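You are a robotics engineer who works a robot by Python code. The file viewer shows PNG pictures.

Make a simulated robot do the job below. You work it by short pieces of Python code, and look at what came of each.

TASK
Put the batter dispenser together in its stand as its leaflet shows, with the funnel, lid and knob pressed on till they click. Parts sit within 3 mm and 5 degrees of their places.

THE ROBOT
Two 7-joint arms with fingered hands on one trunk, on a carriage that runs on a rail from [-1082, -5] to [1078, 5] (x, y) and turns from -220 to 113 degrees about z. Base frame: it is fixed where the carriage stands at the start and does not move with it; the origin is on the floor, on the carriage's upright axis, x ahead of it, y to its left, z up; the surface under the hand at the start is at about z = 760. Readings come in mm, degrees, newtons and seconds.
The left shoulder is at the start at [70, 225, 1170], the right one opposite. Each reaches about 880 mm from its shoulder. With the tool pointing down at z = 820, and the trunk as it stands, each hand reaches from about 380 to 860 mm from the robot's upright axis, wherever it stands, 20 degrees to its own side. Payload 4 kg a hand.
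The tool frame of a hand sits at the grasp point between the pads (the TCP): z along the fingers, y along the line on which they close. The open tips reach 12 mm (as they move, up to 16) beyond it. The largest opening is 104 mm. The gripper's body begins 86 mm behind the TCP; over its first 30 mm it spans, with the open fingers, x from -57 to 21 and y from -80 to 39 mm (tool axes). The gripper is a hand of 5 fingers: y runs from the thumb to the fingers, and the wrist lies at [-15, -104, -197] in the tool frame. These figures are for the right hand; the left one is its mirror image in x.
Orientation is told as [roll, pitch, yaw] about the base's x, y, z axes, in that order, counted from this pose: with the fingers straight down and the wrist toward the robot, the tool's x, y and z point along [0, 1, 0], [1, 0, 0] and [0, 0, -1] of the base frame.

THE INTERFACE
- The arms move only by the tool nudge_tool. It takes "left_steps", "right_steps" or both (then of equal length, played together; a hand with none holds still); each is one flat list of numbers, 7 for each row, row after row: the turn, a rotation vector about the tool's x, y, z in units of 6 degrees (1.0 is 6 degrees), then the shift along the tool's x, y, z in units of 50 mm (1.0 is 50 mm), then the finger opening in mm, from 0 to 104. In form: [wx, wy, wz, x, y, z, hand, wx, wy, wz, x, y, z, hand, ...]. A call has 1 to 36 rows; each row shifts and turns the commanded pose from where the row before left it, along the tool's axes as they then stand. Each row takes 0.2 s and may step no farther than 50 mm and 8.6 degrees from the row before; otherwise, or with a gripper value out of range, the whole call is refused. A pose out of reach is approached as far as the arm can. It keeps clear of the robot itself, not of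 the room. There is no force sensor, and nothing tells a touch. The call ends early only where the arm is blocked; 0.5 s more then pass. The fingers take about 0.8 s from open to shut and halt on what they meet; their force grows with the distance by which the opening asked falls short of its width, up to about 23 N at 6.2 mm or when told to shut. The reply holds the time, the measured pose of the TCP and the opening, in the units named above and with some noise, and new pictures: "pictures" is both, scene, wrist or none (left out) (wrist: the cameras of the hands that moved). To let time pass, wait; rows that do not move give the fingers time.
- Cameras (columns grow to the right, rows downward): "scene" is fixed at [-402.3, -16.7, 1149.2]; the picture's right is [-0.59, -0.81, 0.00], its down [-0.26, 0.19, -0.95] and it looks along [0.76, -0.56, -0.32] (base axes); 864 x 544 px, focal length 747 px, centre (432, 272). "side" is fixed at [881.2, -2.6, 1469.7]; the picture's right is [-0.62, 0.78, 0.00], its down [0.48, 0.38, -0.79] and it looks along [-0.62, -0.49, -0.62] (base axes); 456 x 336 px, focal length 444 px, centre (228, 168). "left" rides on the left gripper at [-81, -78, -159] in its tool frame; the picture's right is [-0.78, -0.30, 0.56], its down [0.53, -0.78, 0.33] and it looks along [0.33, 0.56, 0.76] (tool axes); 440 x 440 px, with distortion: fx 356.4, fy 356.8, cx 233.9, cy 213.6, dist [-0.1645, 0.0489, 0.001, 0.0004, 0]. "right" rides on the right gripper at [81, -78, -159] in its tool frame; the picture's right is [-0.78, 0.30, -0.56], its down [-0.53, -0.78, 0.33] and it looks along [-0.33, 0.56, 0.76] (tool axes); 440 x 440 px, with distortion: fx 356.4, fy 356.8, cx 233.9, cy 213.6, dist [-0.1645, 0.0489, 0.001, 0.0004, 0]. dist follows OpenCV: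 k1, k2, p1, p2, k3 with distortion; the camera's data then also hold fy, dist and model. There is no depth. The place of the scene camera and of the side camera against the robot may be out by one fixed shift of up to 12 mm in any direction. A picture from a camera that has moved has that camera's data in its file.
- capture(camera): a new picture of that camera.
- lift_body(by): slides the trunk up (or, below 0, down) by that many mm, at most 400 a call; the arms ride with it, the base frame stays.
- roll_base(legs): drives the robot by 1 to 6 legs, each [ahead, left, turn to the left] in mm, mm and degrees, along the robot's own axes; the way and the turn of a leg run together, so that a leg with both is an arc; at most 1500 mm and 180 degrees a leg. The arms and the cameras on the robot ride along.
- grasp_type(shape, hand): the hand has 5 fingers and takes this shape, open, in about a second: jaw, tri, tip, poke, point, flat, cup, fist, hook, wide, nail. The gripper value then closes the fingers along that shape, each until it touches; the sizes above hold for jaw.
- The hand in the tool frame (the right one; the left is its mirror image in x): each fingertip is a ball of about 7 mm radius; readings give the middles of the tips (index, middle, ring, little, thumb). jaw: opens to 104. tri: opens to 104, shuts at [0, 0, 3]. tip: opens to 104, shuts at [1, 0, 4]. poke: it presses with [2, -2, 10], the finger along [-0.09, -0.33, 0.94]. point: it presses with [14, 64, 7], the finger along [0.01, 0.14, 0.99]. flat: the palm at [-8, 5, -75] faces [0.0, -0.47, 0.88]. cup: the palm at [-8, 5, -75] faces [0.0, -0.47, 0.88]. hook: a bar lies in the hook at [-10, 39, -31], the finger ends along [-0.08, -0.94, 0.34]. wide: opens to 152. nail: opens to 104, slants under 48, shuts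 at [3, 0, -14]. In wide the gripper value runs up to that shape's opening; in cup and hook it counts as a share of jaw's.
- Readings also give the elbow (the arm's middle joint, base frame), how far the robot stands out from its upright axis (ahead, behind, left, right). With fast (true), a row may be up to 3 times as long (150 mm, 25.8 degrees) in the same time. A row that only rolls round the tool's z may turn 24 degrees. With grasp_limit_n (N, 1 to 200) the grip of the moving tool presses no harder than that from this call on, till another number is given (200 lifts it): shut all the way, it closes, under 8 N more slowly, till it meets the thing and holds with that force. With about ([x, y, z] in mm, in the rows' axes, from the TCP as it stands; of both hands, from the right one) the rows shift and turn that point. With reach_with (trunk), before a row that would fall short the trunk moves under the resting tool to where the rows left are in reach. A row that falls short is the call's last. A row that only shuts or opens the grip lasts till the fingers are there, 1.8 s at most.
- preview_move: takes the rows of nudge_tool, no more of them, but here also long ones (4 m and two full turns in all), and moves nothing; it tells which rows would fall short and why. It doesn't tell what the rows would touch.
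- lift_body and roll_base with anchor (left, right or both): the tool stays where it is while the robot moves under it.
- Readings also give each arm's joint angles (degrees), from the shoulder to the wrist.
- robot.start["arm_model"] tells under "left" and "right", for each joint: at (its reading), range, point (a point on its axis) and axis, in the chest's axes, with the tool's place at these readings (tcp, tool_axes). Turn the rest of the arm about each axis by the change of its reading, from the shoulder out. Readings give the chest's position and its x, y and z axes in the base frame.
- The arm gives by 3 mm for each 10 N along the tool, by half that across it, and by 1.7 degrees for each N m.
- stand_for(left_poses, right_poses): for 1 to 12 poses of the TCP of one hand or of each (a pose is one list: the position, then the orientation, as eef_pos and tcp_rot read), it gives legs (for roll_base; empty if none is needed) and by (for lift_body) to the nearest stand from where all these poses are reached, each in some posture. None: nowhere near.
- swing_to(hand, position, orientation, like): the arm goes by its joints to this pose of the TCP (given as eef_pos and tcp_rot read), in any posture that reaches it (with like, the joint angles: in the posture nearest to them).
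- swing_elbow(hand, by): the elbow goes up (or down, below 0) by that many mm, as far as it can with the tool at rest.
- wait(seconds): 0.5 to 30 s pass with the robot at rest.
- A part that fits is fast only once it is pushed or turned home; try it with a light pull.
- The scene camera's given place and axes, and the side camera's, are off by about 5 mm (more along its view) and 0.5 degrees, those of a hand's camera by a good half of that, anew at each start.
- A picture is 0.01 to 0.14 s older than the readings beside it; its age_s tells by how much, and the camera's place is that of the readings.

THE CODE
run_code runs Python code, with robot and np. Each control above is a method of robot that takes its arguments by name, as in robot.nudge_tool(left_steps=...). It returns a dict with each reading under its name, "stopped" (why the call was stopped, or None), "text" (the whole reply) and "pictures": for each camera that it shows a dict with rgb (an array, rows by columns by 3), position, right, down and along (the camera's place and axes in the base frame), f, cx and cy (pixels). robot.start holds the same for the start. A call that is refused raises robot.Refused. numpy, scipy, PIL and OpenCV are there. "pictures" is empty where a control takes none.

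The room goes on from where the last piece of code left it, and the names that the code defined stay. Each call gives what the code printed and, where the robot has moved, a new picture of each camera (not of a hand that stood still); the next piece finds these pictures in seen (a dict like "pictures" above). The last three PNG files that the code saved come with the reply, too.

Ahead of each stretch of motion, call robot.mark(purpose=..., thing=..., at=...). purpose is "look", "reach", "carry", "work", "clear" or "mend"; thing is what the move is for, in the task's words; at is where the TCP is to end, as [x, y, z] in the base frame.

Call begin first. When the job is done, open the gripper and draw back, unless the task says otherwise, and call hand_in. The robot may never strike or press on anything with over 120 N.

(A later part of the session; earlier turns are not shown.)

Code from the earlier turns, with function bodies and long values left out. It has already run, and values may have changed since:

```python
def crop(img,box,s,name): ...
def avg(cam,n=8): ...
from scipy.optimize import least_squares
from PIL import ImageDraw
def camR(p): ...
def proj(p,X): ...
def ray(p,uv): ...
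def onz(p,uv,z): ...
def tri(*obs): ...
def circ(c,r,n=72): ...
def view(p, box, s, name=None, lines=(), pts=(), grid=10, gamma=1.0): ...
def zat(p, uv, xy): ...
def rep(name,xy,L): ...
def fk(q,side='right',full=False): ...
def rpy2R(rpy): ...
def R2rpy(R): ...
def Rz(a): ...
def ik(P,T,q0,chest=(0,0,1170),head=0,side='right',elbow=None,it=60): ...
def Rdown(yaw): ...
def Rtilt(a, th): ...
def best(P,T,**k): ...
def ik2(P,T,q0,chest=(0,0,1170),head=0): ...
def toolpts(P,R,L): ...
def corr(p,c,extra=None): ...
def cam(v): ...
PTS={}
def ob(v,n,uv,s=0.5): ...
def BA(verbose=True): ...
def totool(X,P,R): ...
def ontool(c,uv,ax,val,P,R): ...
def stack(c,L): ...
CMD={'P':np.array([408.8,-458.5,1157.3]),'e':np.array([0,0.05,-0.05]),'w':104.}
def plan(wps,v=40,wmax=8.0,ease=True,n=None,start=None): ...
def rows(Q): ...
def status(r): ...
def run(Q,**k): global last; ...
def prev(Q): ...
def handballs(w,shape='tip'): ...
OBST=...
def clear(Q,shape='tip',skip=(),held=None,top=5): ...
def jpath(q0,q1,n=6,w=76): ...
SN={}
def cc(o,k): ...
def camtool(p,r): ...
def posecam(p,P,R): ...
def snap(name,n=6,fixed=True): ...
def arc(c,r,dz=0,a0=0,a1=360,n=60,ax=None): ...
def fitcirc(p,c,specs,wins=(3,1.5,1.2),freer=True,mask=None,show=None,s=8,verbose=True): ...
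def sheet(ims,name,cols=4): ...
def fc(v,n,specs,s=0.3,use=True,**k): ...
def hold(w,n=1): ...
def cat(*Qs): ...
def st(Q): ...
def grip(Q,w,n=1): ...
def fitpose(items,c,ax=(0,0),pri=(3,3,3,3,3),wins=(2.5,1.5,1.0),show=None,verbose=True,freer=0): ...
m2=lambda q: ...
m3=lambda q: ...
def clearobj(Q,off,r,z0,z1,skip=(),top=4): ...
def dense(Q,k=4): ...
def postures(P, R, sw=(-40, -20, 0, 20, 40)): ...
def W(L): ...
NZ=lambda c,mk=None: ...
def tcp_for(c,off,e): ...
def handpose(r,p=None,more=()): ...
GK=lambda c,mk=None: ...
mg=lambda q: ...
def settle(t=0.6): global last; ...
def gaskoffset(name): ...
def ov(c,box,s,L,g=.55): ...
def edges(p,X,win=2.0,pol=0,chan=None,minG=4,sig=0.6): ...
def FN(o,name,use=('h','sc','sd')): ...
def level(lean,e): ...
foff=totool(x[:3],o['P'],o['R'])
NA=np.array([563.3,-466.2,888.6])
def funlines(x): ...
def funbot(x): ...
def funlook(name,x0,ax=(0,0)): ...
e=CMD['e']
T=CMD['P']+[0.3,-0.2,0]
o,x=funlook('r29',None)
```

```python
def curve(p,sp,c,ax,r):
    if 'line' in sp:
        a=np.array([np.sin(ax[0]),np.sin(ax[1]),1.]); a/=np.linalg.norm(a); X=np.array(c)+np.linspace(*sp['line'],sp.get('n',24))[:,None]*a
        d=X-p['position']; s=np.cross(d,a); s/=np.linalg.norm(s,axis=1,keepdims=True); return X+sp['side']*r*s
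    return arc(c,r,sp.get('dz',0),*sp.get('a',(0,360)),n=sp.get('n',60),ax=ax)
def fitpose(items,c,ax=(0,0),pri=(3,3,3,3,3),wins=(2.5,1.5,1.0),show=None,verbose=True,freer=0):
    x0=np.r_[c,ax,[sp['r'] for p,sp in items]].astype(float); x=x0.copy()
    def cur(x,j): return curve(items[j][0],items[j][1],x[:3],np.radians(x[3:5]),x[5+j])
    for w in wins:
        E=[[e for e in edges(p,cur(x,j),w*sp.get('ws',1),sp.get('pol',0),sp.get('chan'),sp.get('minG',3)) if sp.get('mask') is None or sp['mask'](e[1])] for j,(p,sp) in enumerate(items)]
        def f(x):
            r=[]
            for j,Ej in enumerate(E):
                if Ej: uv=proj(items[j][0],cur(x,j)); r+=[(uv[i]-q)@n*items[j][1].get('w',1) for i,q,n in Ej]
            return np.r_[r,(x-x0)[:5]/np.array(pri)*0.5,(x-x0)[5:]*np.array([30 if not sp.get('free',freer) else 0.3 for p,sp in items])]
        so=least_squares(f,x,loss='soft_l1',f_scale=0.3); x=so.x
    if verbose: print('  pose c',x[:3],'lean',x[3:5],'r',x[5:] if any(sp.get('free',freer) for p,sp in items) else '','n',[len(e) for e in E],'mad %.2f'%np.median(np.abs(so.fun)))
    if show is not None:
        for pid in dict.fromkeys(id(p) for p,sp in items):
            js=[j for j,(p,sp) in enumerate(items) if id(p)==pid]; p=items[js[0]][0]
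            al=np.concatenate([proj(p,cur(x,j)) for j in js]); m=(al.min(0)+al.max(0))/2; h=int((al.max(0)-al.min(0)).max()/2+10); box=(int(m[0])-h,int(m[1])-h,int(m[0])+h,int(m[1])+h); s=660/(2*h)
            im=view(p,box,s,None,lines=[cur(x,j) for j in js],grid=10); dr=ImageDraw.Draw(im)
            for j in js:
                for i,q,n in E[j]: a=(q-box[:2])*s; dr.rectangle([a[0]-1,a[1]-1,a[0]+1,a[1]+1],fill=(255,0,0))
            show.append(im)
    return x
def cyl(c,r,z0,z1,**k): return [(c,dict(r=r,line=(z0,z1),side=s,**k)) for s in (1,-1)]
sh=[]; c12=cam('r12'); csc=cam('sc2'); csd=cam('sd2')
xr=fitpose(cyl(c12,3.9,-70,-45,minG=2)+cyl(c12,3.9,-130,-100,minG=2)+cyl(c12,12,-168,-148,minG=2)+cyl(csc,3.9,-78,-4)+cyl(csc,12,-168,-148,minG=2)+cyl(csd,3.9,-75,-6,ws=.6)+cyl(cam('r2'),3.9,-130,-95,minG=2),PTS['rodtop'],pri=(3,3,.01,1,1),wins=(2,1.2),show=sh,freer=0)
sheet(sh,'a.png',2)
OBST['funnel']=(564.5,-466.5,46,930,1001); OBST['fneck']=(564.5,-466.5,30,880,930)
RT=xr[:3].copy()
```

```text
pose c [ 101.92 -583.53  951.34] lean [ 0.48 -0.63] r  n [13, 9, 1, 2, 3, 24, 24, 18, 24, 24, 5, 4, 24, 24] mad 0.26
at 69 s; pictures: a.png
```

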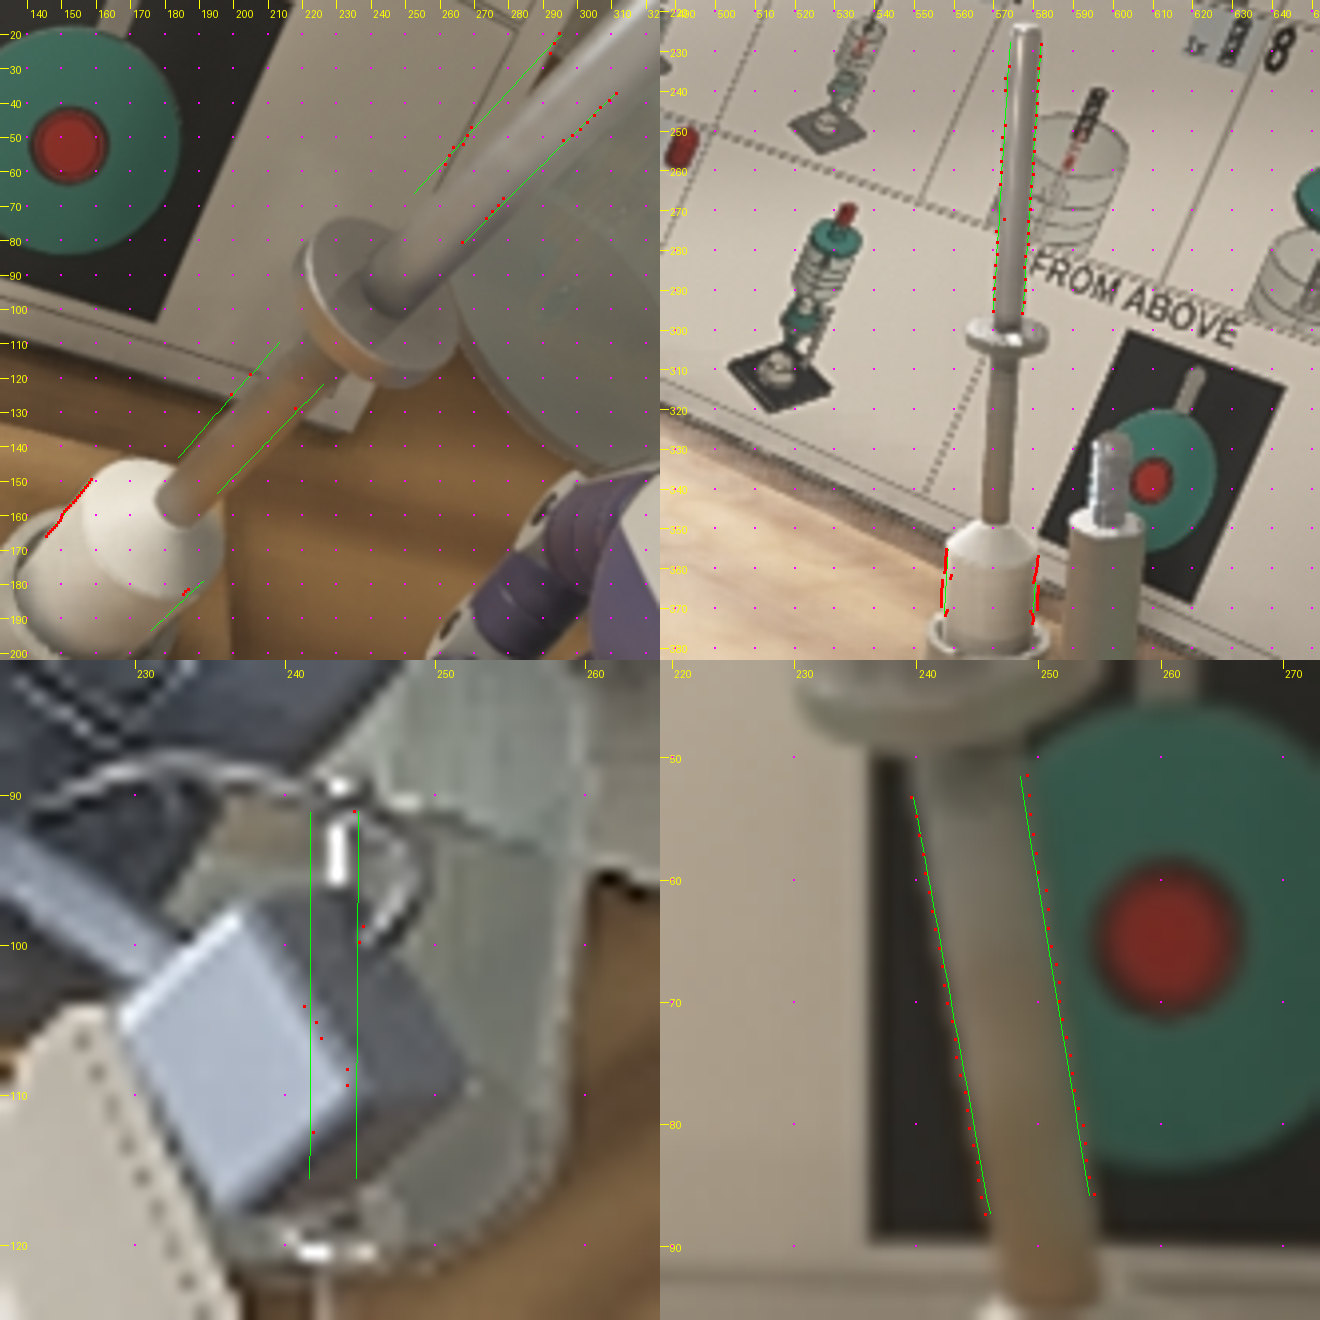

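```python
RT=np.array([101.2,-582.8,951.4]); e=(0,0,-35)
Q=plan([(CMD['P']+[0.8,-0.8,16],CMD['e'],104),((540,-475,1040),e,104)],v=25); clear(dense(Q),shape='tri')
r=run(Q)
robot.mark(purpose='reach',thing='plunger',at=[101,-583,943])
last=robot.grasp_type(shape='tip',hand='right'); CMD['w']=104.; status(last)
Q=plan([((340,-530,1035),e,70),((150,-575,1005),e,42),((RT[0]+0.5,RT[1],972),e,36)],v=44); clear(dense(Q)); pv=prev(cat(Q,W([((RT[0],RT[1],940),e,36),((RT[0],RT[1],1000),e,0),((300,-530,1170),e,0),((564,-466,1200),e,0),((564,-466,1030),e,0)])))
if 'every row' in pv['text']:
    r=run(Q); o=snap('r30')
    LL=[circ(RT,3.9),circ(RT-[0,0,83.3],11),circ(RT-[0,0,145],12)]
    view(cam('r30'),(110,200,290,360),7,'a.png',lines=LL)
    sheet([view(cc(o,'scene'),(535,170,625,260),8,None,lines=LL),view(cc(o,'side'),(215,60,275,120),12,None,lines=LL)],'b.png')
```

```text
clear [('funnel', (1.9, 0)), ('fneck', (59.5, 0)), ('nozzle', (99.0, 0)), ('sring', (118.2, 0)), ('sarm', (123.4, 0))]
t 70.3 stopped None pos [539.6, -475.3, 1039.9] rot [-0.2, -0.1, -35.1] err [-0.4 -0.3 -0.1] w 103.3 q [49.8, 52.7, -40.4, 79.7, 36.0, -75.8, 50.4] chest [-112.2, -0.7, 1318.4]
   tips [[9.1, 58.3, 3.5], [-7.9, 59.0, 4.1], [-25.2, -6.9, -55.9], [-35.9, -7.6, -61.4], [-0.1, -59.7, 2.3]]
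t 71.2 stopped None pos [540.0, -475.1, 1039.7] rot [-0.2, 0.0, -35.1] err [ 0.  -0.1 -0.3] w 104.1 q [49.8, 52.7, -40.4, 79.6, 36.0, -75.8, 50.4] chest [-112.1, -0.7, 1318.4]
   tips [[-0.2, 59.0, 2.5], [-8.8, -4.2, -45.7], [-25.2, -6.9, -55.9], [-35.9, -7.6, -61.4], [-0.1, -59.7, 2.3]]
clear [('rod', (16.3, 51)), ('funnel', (25.4, 4)), ('collar', (90.4, 51)), ('fneck', (97.6, 3)), ('leaflet', (121.1, 51))]
18 rows: every row is in reach
right fingertips at the last pose, as now bent (base frame): [[612.0, -500.0, 1027.0], [555.0, -472.0, 1075.0], [544.0, -483.0, 1085.0], [536.0, -491.0, 1091.0], [514.0, -432.0, 1027.0]]
t 74.3 stopped None pos [100.7, -581.0, 970.4] rot [-0.1, 0.0, -35.1] err [-1.   1.8 -1.6] w 33.9 q [49.8, 124.2, -106.8, 123.7, 1.4, -21.2, 107.7] chest [-110.2, -1.6, 1320.1]
   tips [[1.1, 17.4, 3.5], [-8.5, -3.5, -47.3], [-25.2, -6.9, -55.9], [-36.5, -8.1, -63.1], [1.5, -20.9, 1.4]]
r30 hand [ 100.67 -581.15  970.46] [ -0.04  -0.03 -35.02] minus cmd [-1.03  1.65 -1.54]
at 74 s; pictures: scene, right, side, a.png, b.png
```

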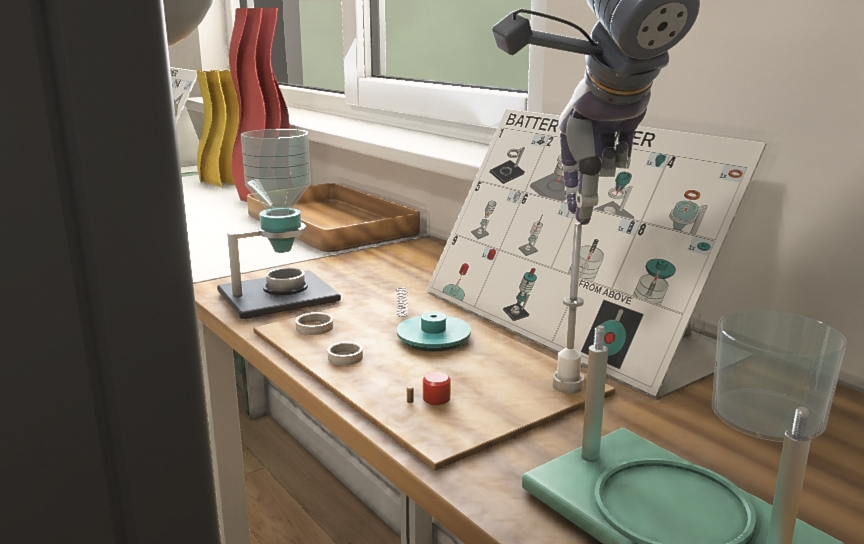

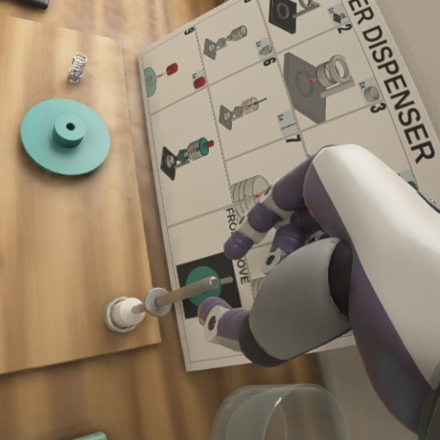

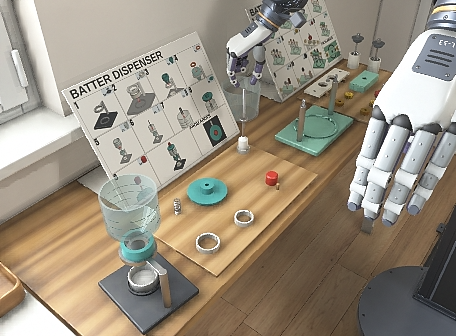

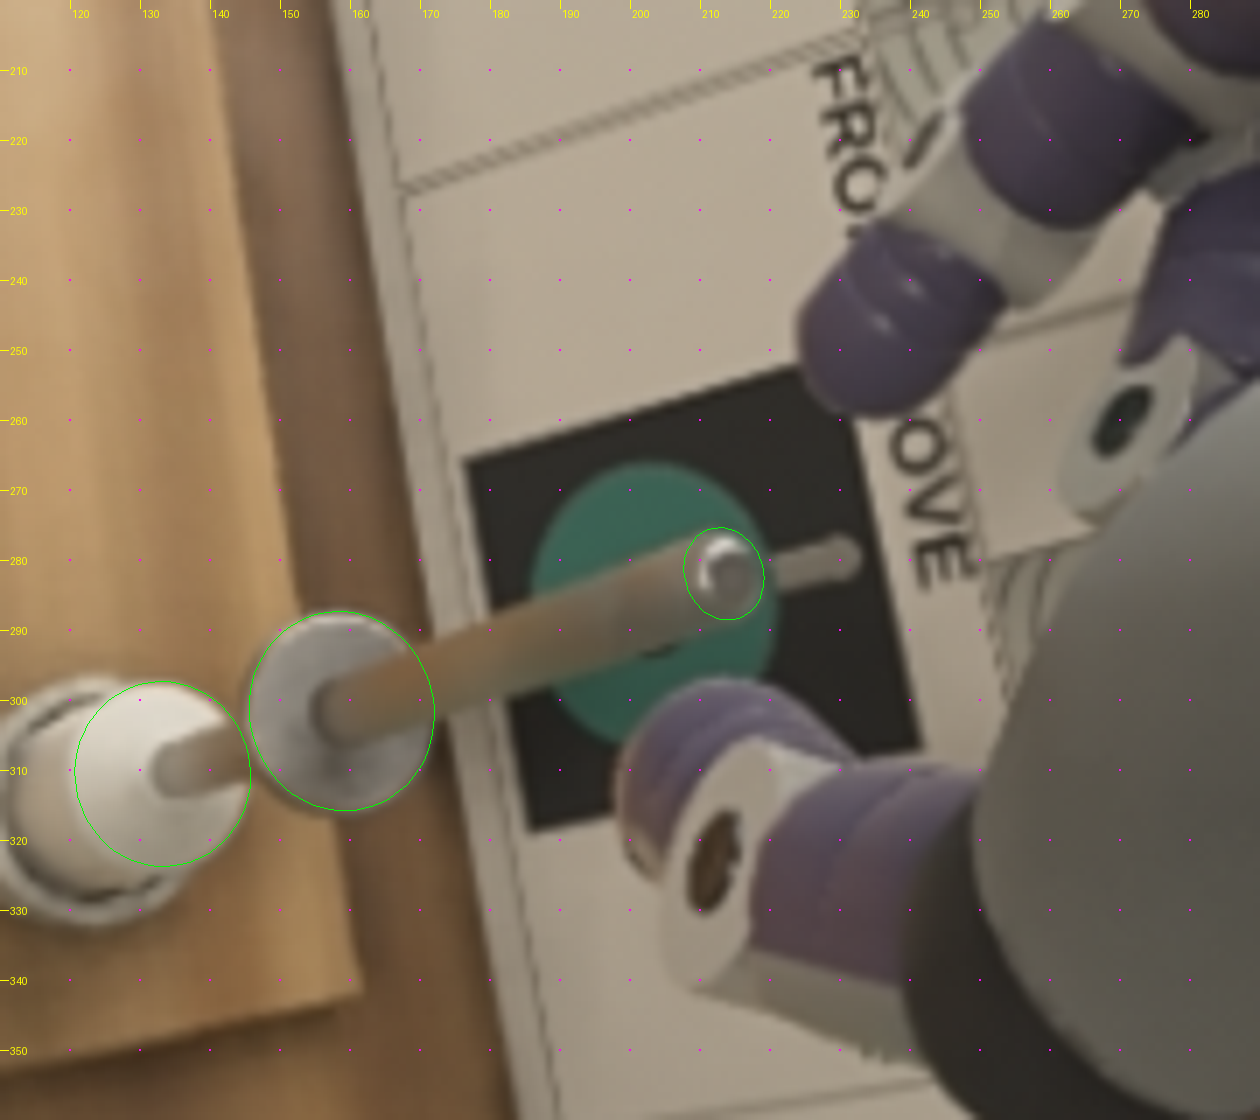

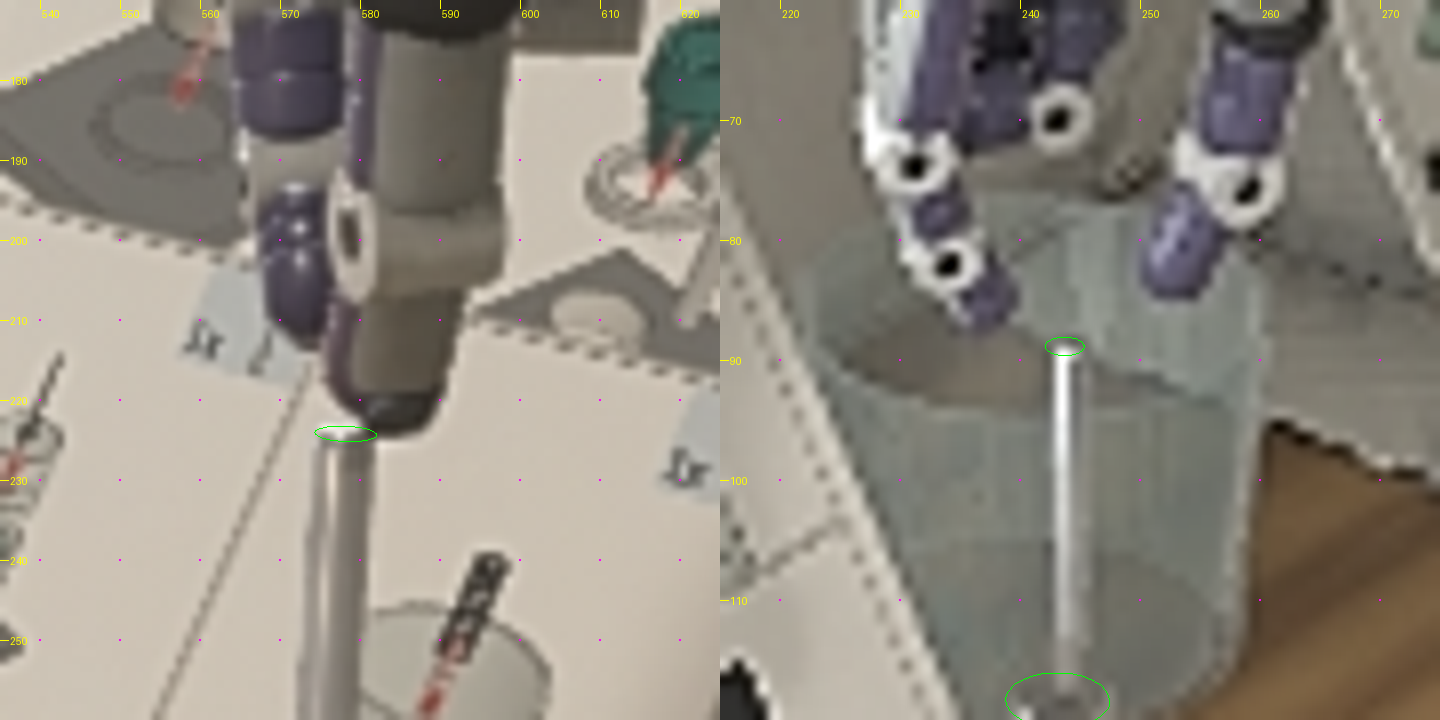

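```python
e=CMD['e']; T=np.array([101.5,-584.1,943.5])
r=run(W([(T+[0,0.5,22],e,34),(T+[0,0,10],e,34),(T+[0,0,2],e,34),(T,e,34)])); o=snap('r31')
print('rod in tool',totool(RT,o['P'],o['R']))
LL=[circ(RT,3.9),circ(RT-[0,0,11.5],3.9),circ(RT-[0,0,83.3],11)]
tp=toolpts(o['P'],o['R'],r['right_fingertips'])
view(cam('r31'),(150,210,290,350),8,'a.png',lines=LL,pts=tp)
sheet([view(cc(o,'scene'),(535,180,625,270),8,None,lines=LL,pts=tp),view(cc(o,'side'),(215,60,275,120),12,None,lines=LL,pts=tp)],'b.png')
```

```text
t 75.5 stopped None pos [100.7, -583.7, 942.1] rot [-0.2, 0.0, -35.1] err [-0.8  0.4 -1.4] w 35.4 q [55.3, 120.8, -113.3, 120.7, -2.4, -22.4, 109.3] chest [-110.2, -1.5, 1320.1]
   tips [[0.2, 24.6, 3.6], [-8.1, -3.8, -47.2], [-25.2, -7.8, -55.6], [-36.9, -7.3, -61.8], [0.6, -25.3, 2.8]]
r31 hand [ 100.86 -583.15  942.56] [ -0.1    0.03 -35.03] minus cmd [-0.64  0.95 -0.94]
rod in tool [ 0.47  0.08 -8.84]
at 76 s; pictures: scene, right, side, a.png, b.png
```

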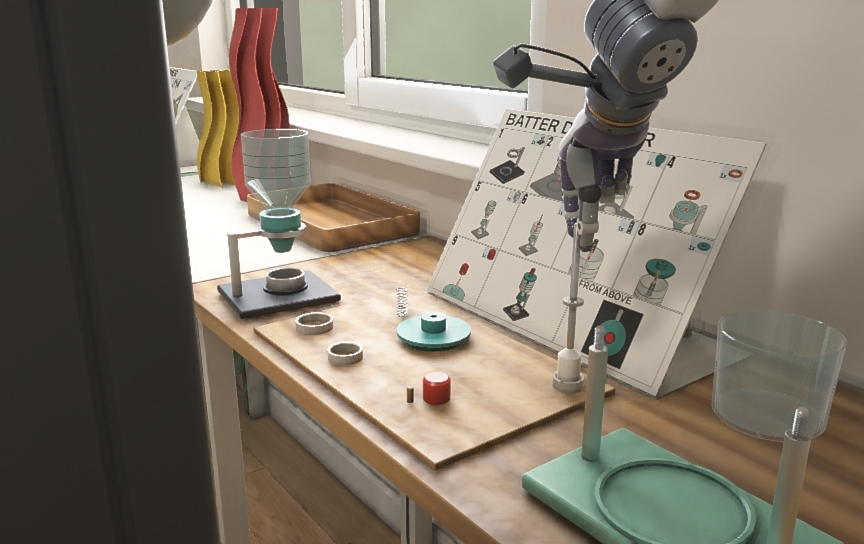

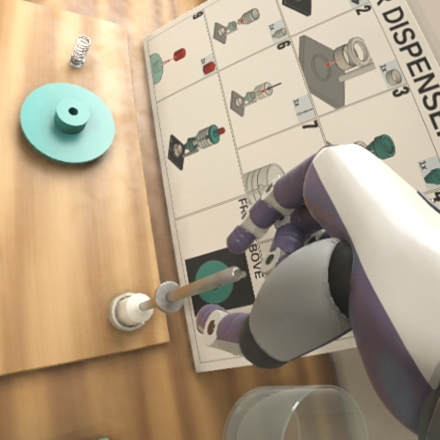

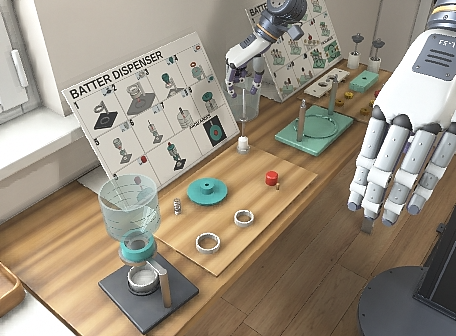

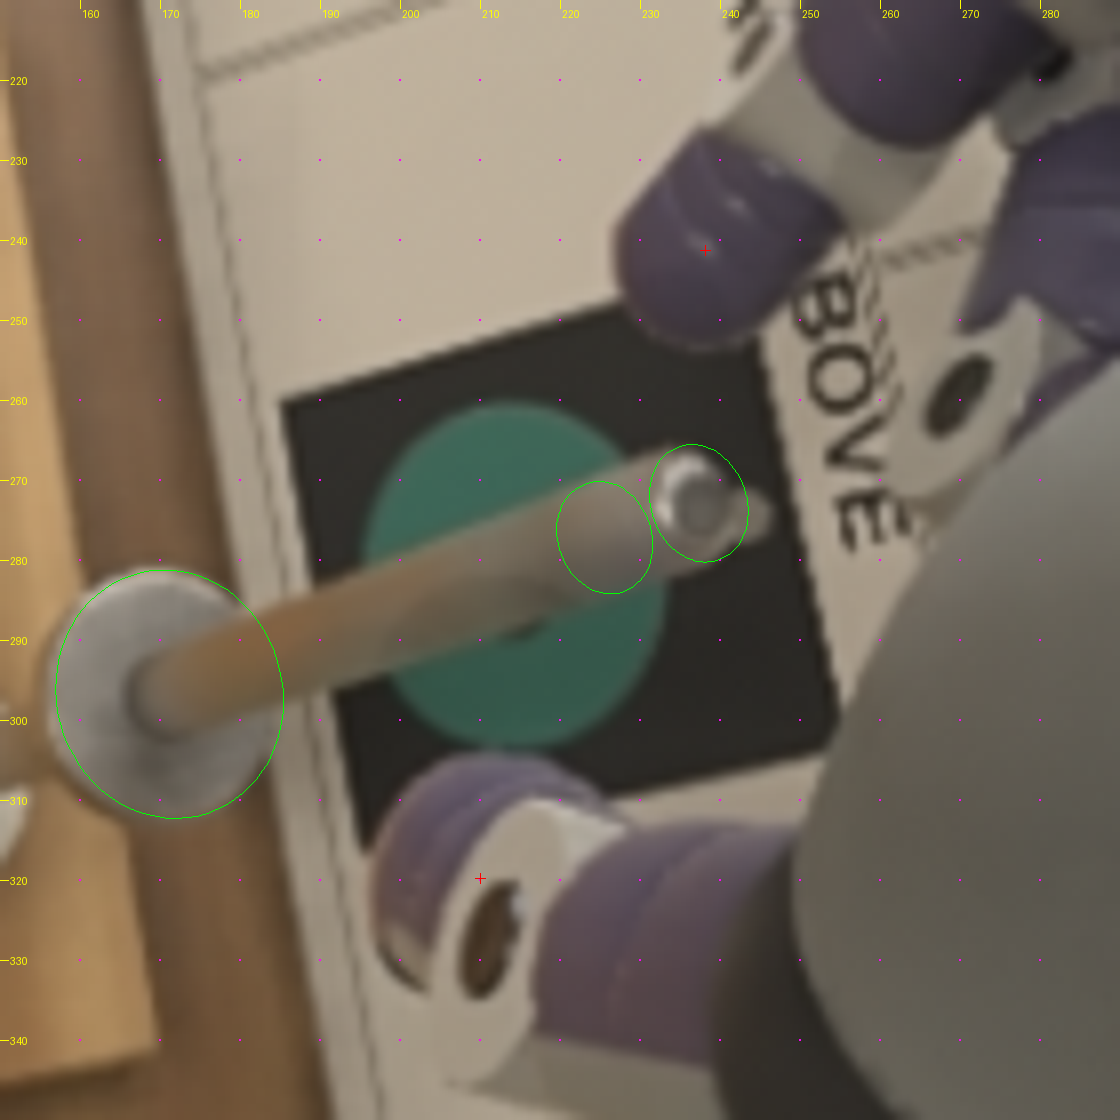

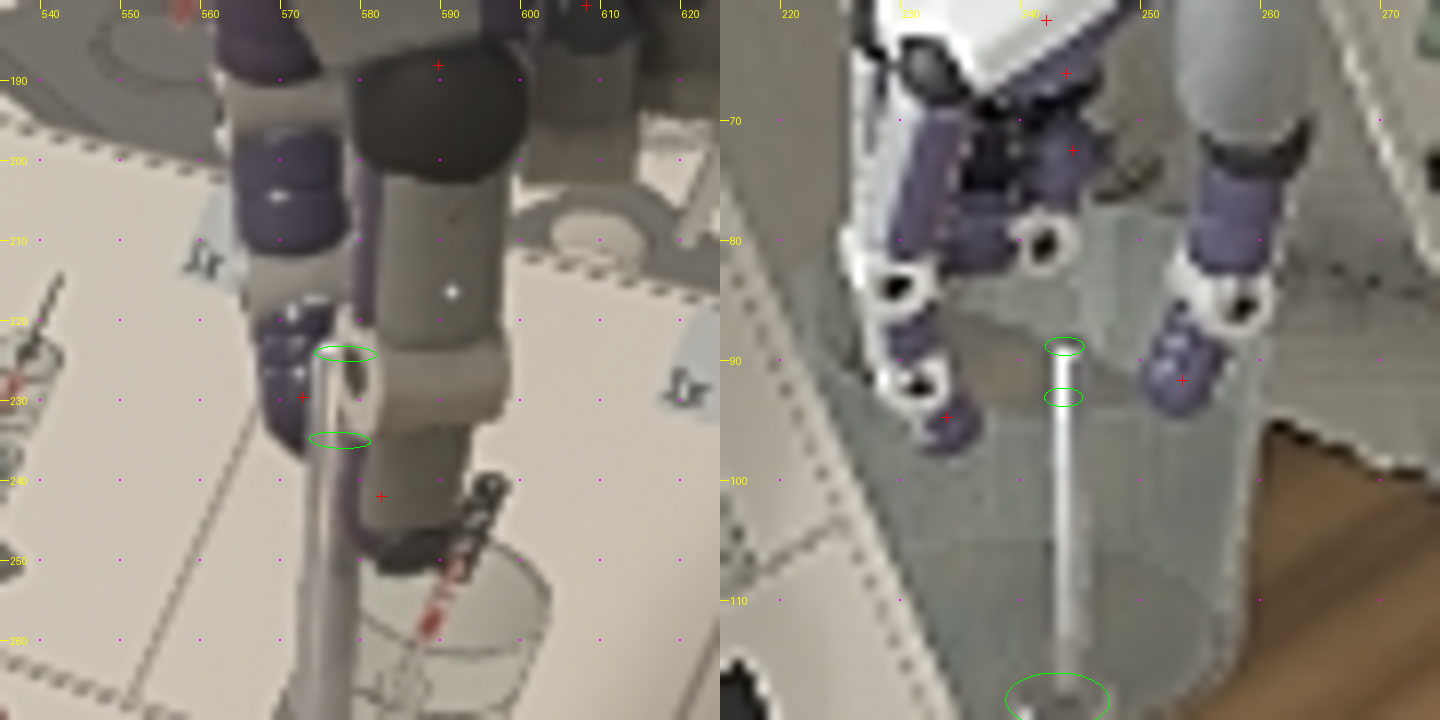

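```python
r=run(hold(0,2),grasp_limit_n=10); o=snap('r32')
robot.mark(purpose='carry',thing='plunger',at=[564,-466,1033])
def ROD(o,name,top=-14,use=('h','sc','sd')):
    c=cam(name); csc=cc(o,'scene'); csd=cc(o,'side'); L=[]
    if 'h' in use: L+=cyl(c,4,-62,-32,minG=2)+[(c,dict(r=11,dz=-83.3,a=(-25,130),minG=2))]
    if 'sc' in use: L+=cyl(csc,4,-78,-30,minG=2)+cyl(csc,4,-132,-92,minG=2)+cyl(csc,12,-168,-148,minG=2)
    if 'sd' in use: L+=cyl(csd,12,-166,-147,minG=3,ws=.7)+cyl(csd,4,-132,-100,minG=3,ws=.5)
    return L
sh=[]; x=fitpose(ROD(o,'r32'),RT,pri=(3,3,.3,2,2),wins=(2,1.2),show=sh)
if 2<r['right_width']<12:
    e=CMD['e']; T=CMD['P'].copy()
    r=run(W([(T+[0,0,z],e,0) for z in (5,16,30)])); roff=totool(x[:3],o['P'],o['R']); o=snap('r33'); sh=[]
    x=fitpose(ROD(o,'r33'),o['P']+o['R']@roff,ax=x[3:5],pri=(3,3,.3,3,3),wins=(4,2,1.2),show=sh)
sheet(sh,'a.png',3)
```

```text
t 77.6 stopped None pos [100.8, -583.8, 941.9] rot [-0.2, 0.0, -35.1] err [-0.7  0.3 -1.6] w 5.9 q [55.3, 120.8, -113.3, 120.7, -2.4, -22.5, 109.3] chest [-110.2, -1.7, 1320.1]
   tips [[1.7, 4.7, 2.7], [-9.1, -3.8, -51.3], [-24.8, -7.7, -58.8], [-36.3, -7.7, -65.1], [-0.1, -12.6, 2.9]]
r32 hand [ 100.87 -583.37  942.48] [ -0.14   0.01 -35.06] minus cmd [-0.63  0.73 -1.02]
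  pose c [ 100.11 -581.76  951.68] lean [-0.43 -0.13] r  n [22, 24, 58, 24, 21, 24, 24, 24, 24, 23, 24, 24, 24] mad 0.23
t 78.7 stopped None pos [100.6, -585.1, 972.5] rot [-0.2, 0.0, -35.1] err [-0.9 -1.  -1. ] w 5.0 q [49.2, 124.5, -106.0, 123.5, 2.5, -20.7, 107.0] chest [-110.2, -1.5, 1320.1]
   tips [[0.8, 4.8, 4.2], [-8.5, -2.3, -57.7], [-24.8, -6.1, -64.5], [-37.8, -5.8, -69.5], [0.1, -12.2, 3.1]]
r33 hand [ 100.6  -584.39  972.87] [ -0.12   0.02 -35.07] minus cmd [-0.9  -0.29 -0.63]
  pose c [  99.49 -580.46  985.38] lean [-0.12  0.26] r  n [22, 24, 53, 24, 24, 24, 24, 21, 21, 24, 24, 21, 24] mad 0.20
at 79 s; pictures: scene, right, side, a.png
```

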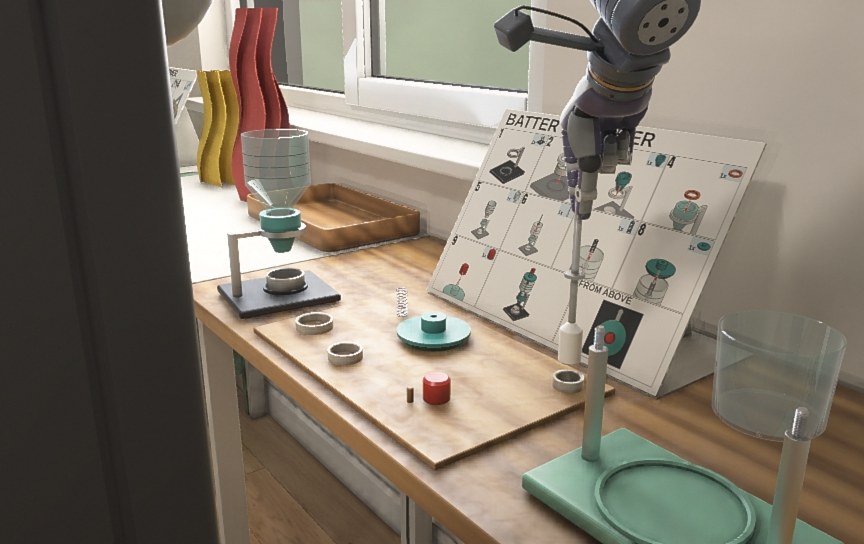

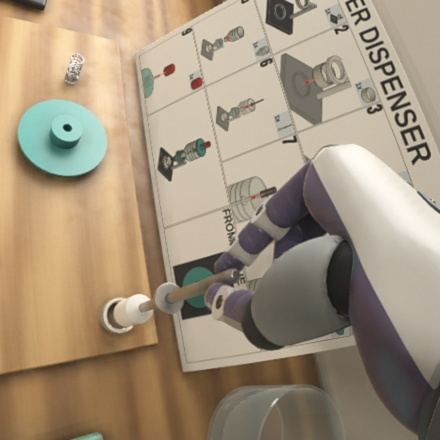

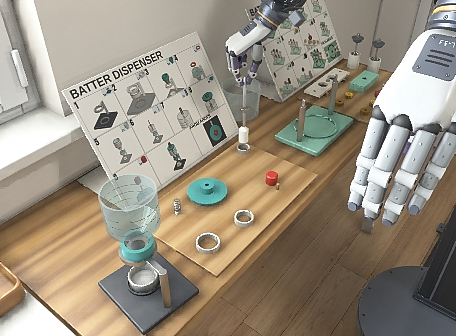

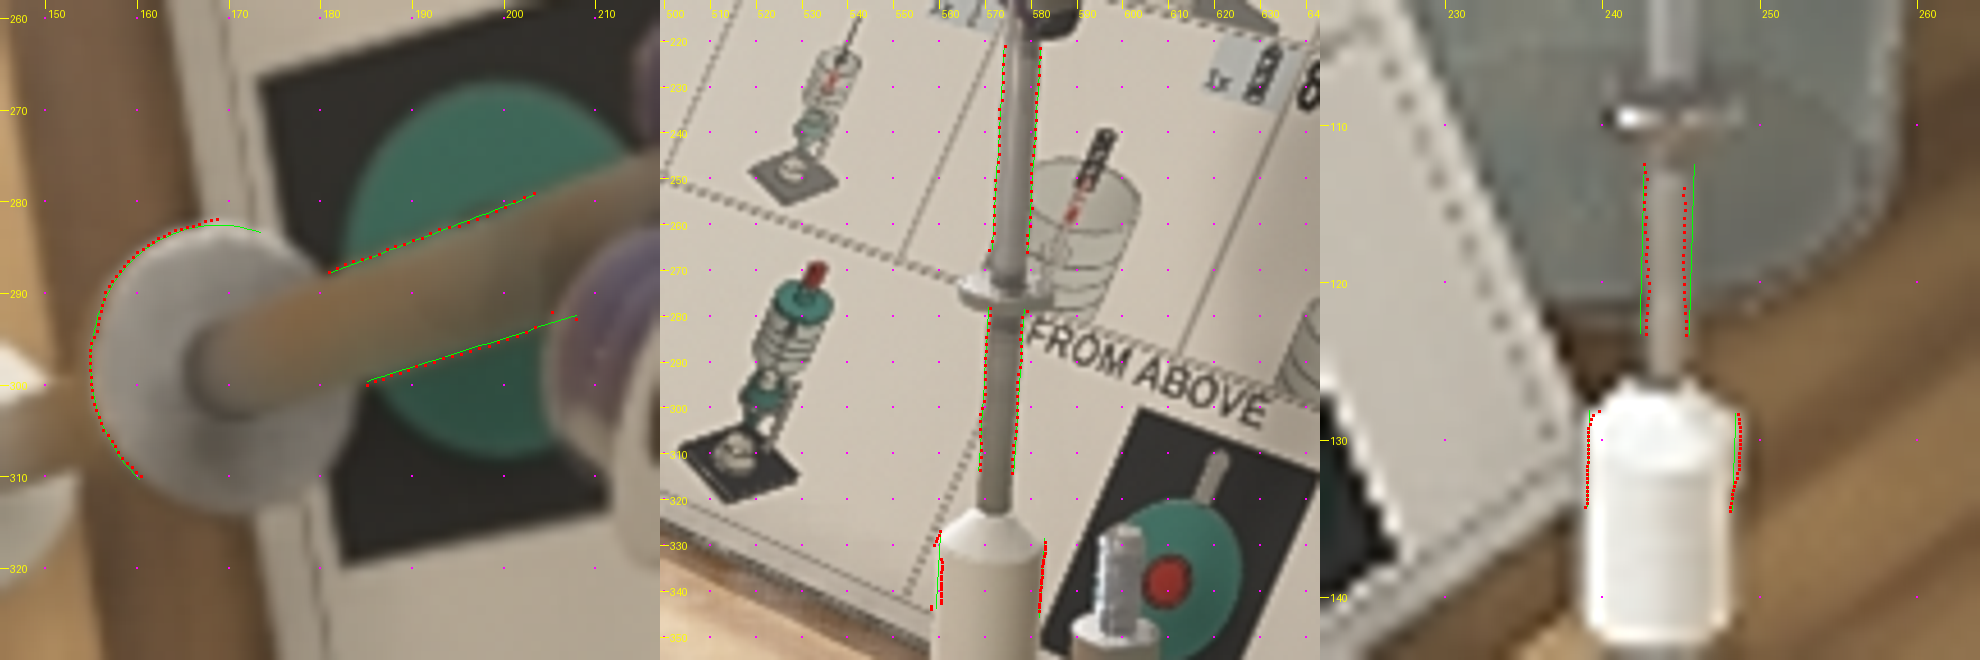

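```python
for k in ('rod','collar','plug'): OBST.pop(k)
roff=np.array([0.6,-3.2,-9.0]); e=CMD['e']; FA=np.array([564.5,-466.3])
T=tcp_for((FA[0],FA[1],905+184.1),roff,e)-[-0.6,-0.3,-0.5]; print(T)
Q=plan([((190,-560,1070),e,0),((400,-505,1185),e,0),((530,-474,1203),e,0),(T+[0,0,100],e,0),(T+[0,0,50],e,0),(T,e,0)],v=40)
clear(dense(Q),held=8); D=dense(Q); ii=np.argmax(D[:,0]>T[0]-8); clearobj(D[:ii],roff,12.5,-184.1,0); print(Q[-7:,:3]); pv=prev(Q)
def rodlines(x):
    ax=np.radians(x[3:5]); return [arc(x[:3],r_,dz,ax=ax,n=40) for r_,dz in [(4,0),(11,-83.3),(4,-136.5),(12,-145),(12,-184.1)]]
if 'every row' in pv['text']:
    r=run(Q); settle(); o=snap('r34'); sh=[]
    x=np.r_[o['P']+o['R']@roff,0,0]; LL=rodlines(x)+[(circ((FA[0],FA[1],897),13.3),(255,255,0))]
    sheet([view(cc(o,'scene'),(230,55,330,225),6,None,lines=LL),view(cc(o,'side'),(90,140,175,260),8.5,None,lines=LL)],'a.png')
    view(cam('r34'),(100,230,260,370),8,'b.png',lines=LL)
```

```text
[ 567.38 -468.33 1080.6 ]
clear [('funnel', (66.1, 75)), ('leaflet', (122.6, 0)), ('fneck', (137.1, 75)), ('mpost', (146.2, 0)), ('bowl', (171.4, 0))]
load clear [('funnel', (9.2, 60)), ('holder', (21.1, 0)), ('table', (41.1, 0)), ('fneck', (80.2, 60))]
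[[ 482.49 -484.12 1199.7 ]
 [ 520.08 -475.85 1202.83]
 [ 556.39 -469.89 1193.8 ]
 [ 567.38 -468.33 1159.82]
 [ 567.38 -468.33 1121.17]
 [ 567.38 -468.33 1094.12]
 [ 567.38 -468.33 1080.6 ]]
19 rows: every row is in reach
right fingertips at the last pose, as now bent (base frame): [[572.0, -471.0, 1076.0], [560.0, -475.0, 1138.0], [549.0, -486.0, 1145.0], [541.0, -496.0, 1150.0], [557.0, -462.0, 1077.0]]
t 82.9 stopped None pos [567.3, -469.1, 1079.8] rot [-0.2, 0.1, -34.9] err [-0.08 -0.77 -0.8 ] w 5.1 q [-59.5, 139.6, 22.7, 73.9, 88.5, -36.5, 72.3] chest [-110.9, -1.9, 1319.2]
   tips [[1.3, 5.4, 4.3], [-8.9, -2.0, -59.0], [-25.3, -4.5, -65.9], [-37.0, -5.1, -71.3], [0.3, -11.4, 1.6]]
t 83.5 stopped None pos [567.1, -469.0, 1080.3] rot [-0.2, 0.0, -34.9] err [-0.28 -0.67 -0.3 ] w 5.1 q [-59.5, 139.6, 22.7, 73.9, 88.5, -36.5, 72.3] chest [-111.2, -1.9, 1319.2]
   tips [[1.3, 5.4, 4.3], [-8.9, -2.0, -59.0], [-25.3, -4.5, -65.9], [-37.0, -5.1, -71.3], [0.3, -11.4, 1.6]]
r34 hand [ 566.96 -468.99 1080.31] [ -0.14   0.02 -34.98] minus cmd [-0.42 -0.67 -0.29]
at 83 s; pictures: scene, right, side, a.png, b.png
```

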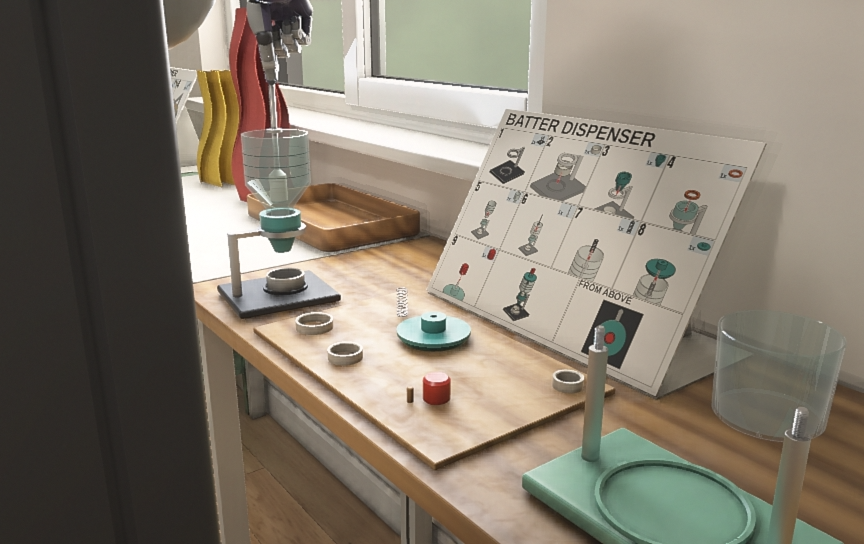

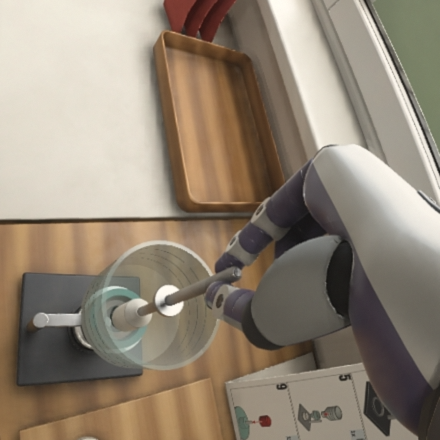

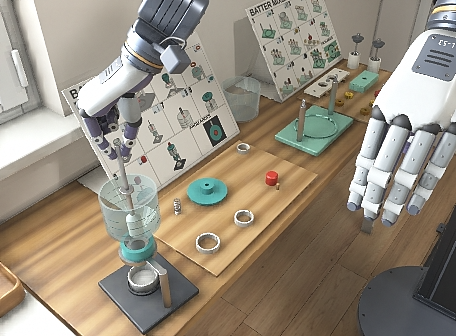

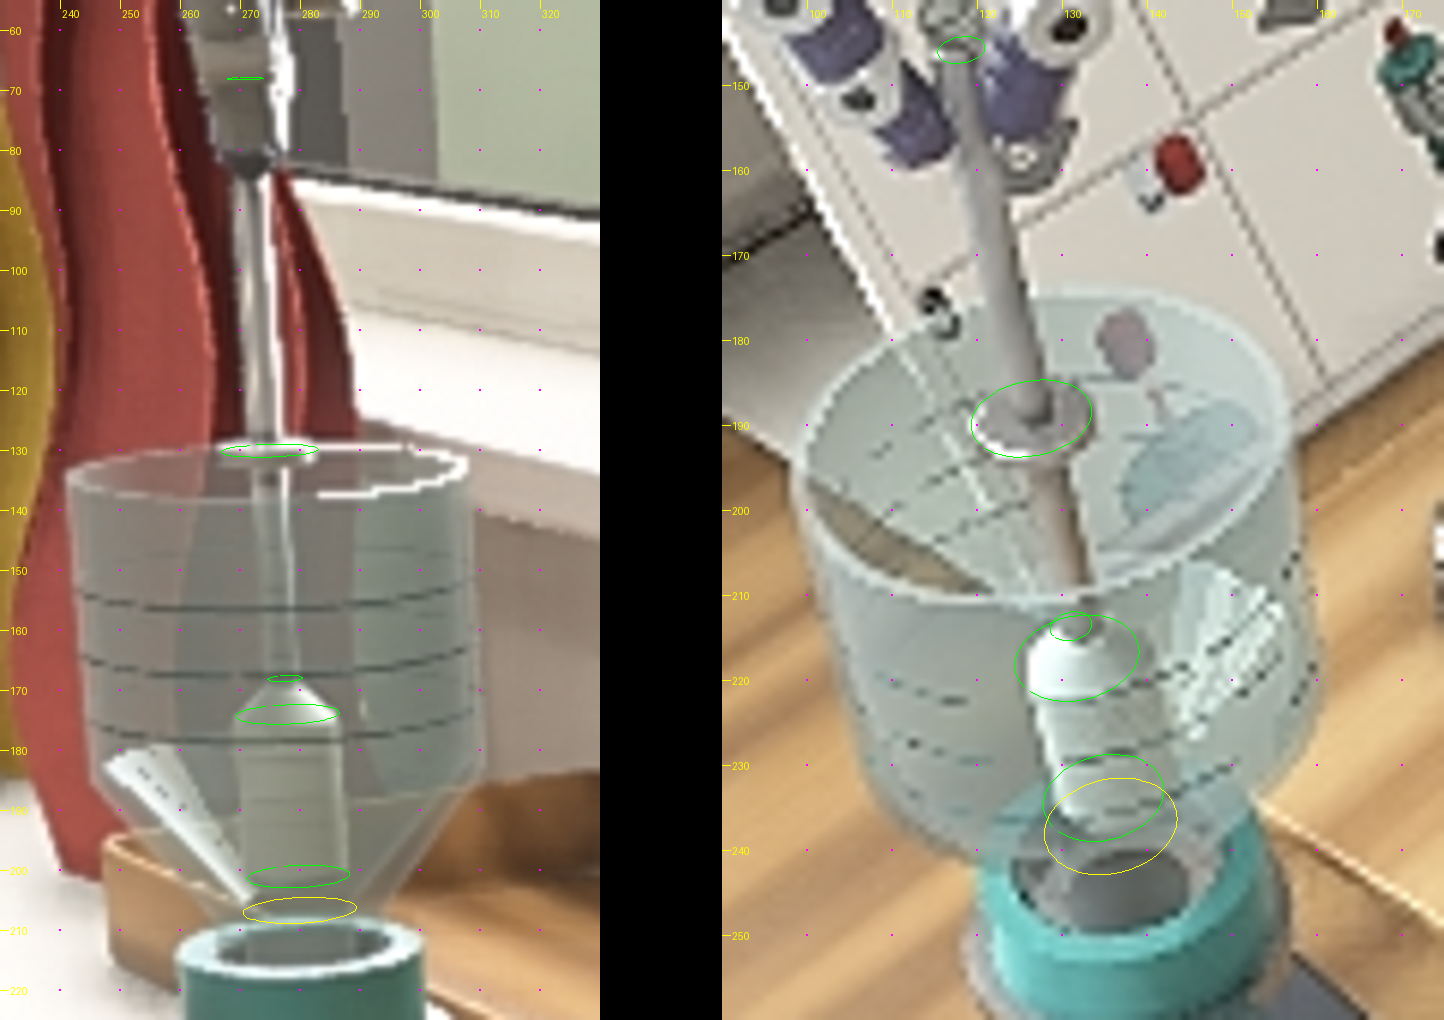

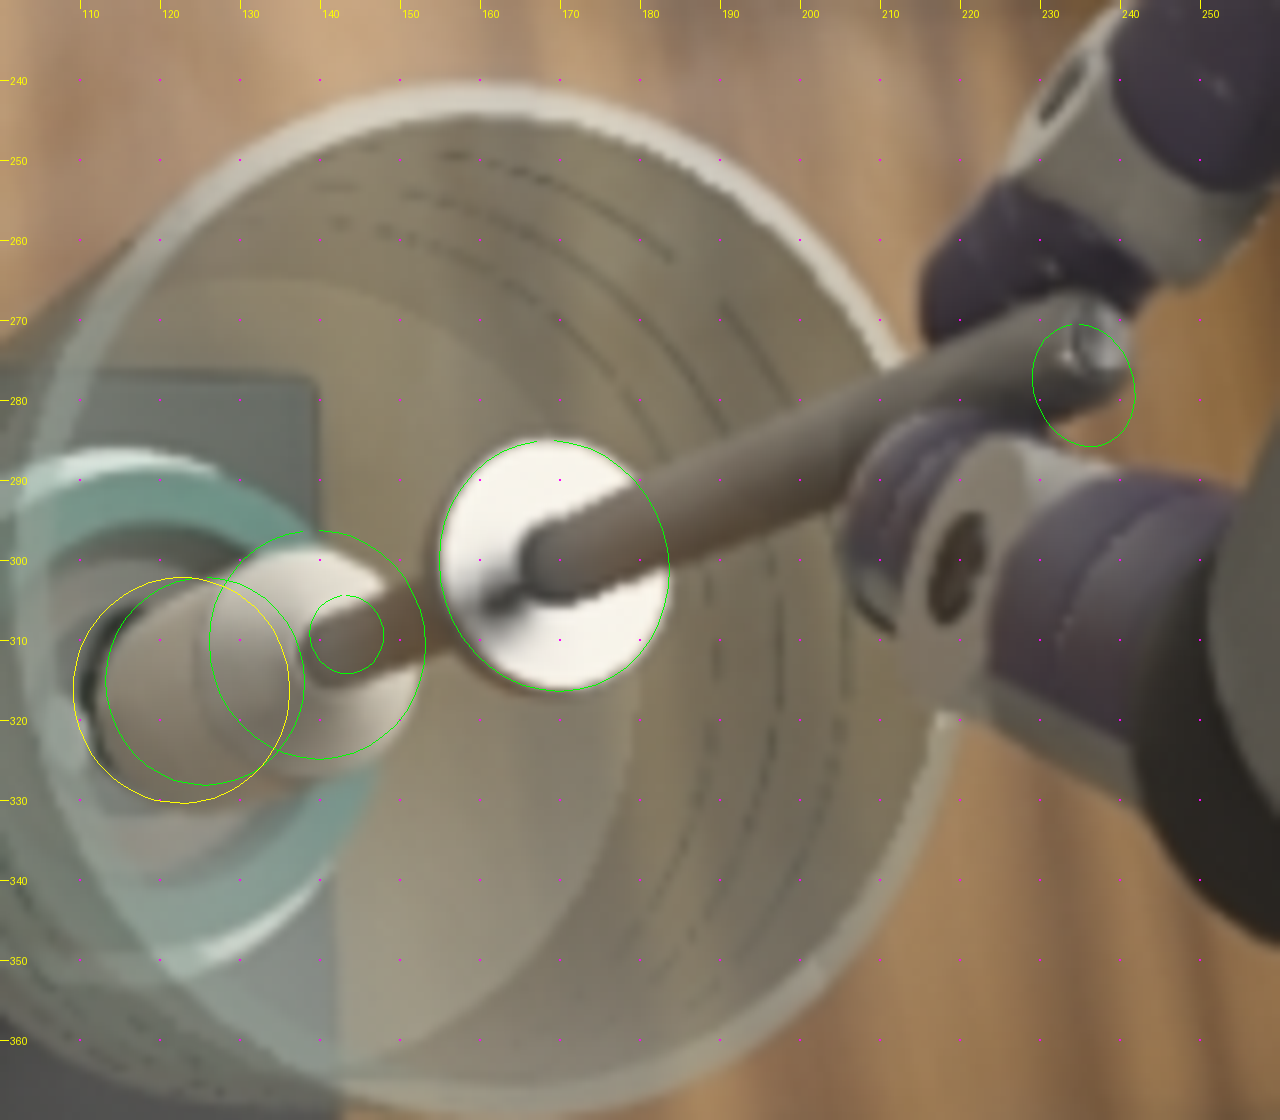

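```python
o=SN['r34']; sh=[]
x0=o['P']+o['R']@np.array([0.5,-0.8,-11])
x=fitpose(ROD(o,'r34'),x0,ax=(0.7,-1.0),pri=(2,2,2,2,2),show=sh)
ax=np.radians(x[3:5])
print('plug bottom',x[:3]-184.1*np.array([np.sin(ax[0]),np.sin(ax[1]),1]),'in hand',totool(x[:3],o['P'],o['R']))
sheet(sh,'a.png',3)
```

```text
  pose c [ 567.41 -467.27 1091.06] lean [ 1.88 -0.78] r  n [22, 24, 60, 24, 24, 24, 24, 24, 24, 20, 24, 24, 6] mad 0.19
plug bottom [ 561.37 -464.76  906.96] in hand [  1.65  -0.62 -10.75]
at 83 s; pictures: a.png
```

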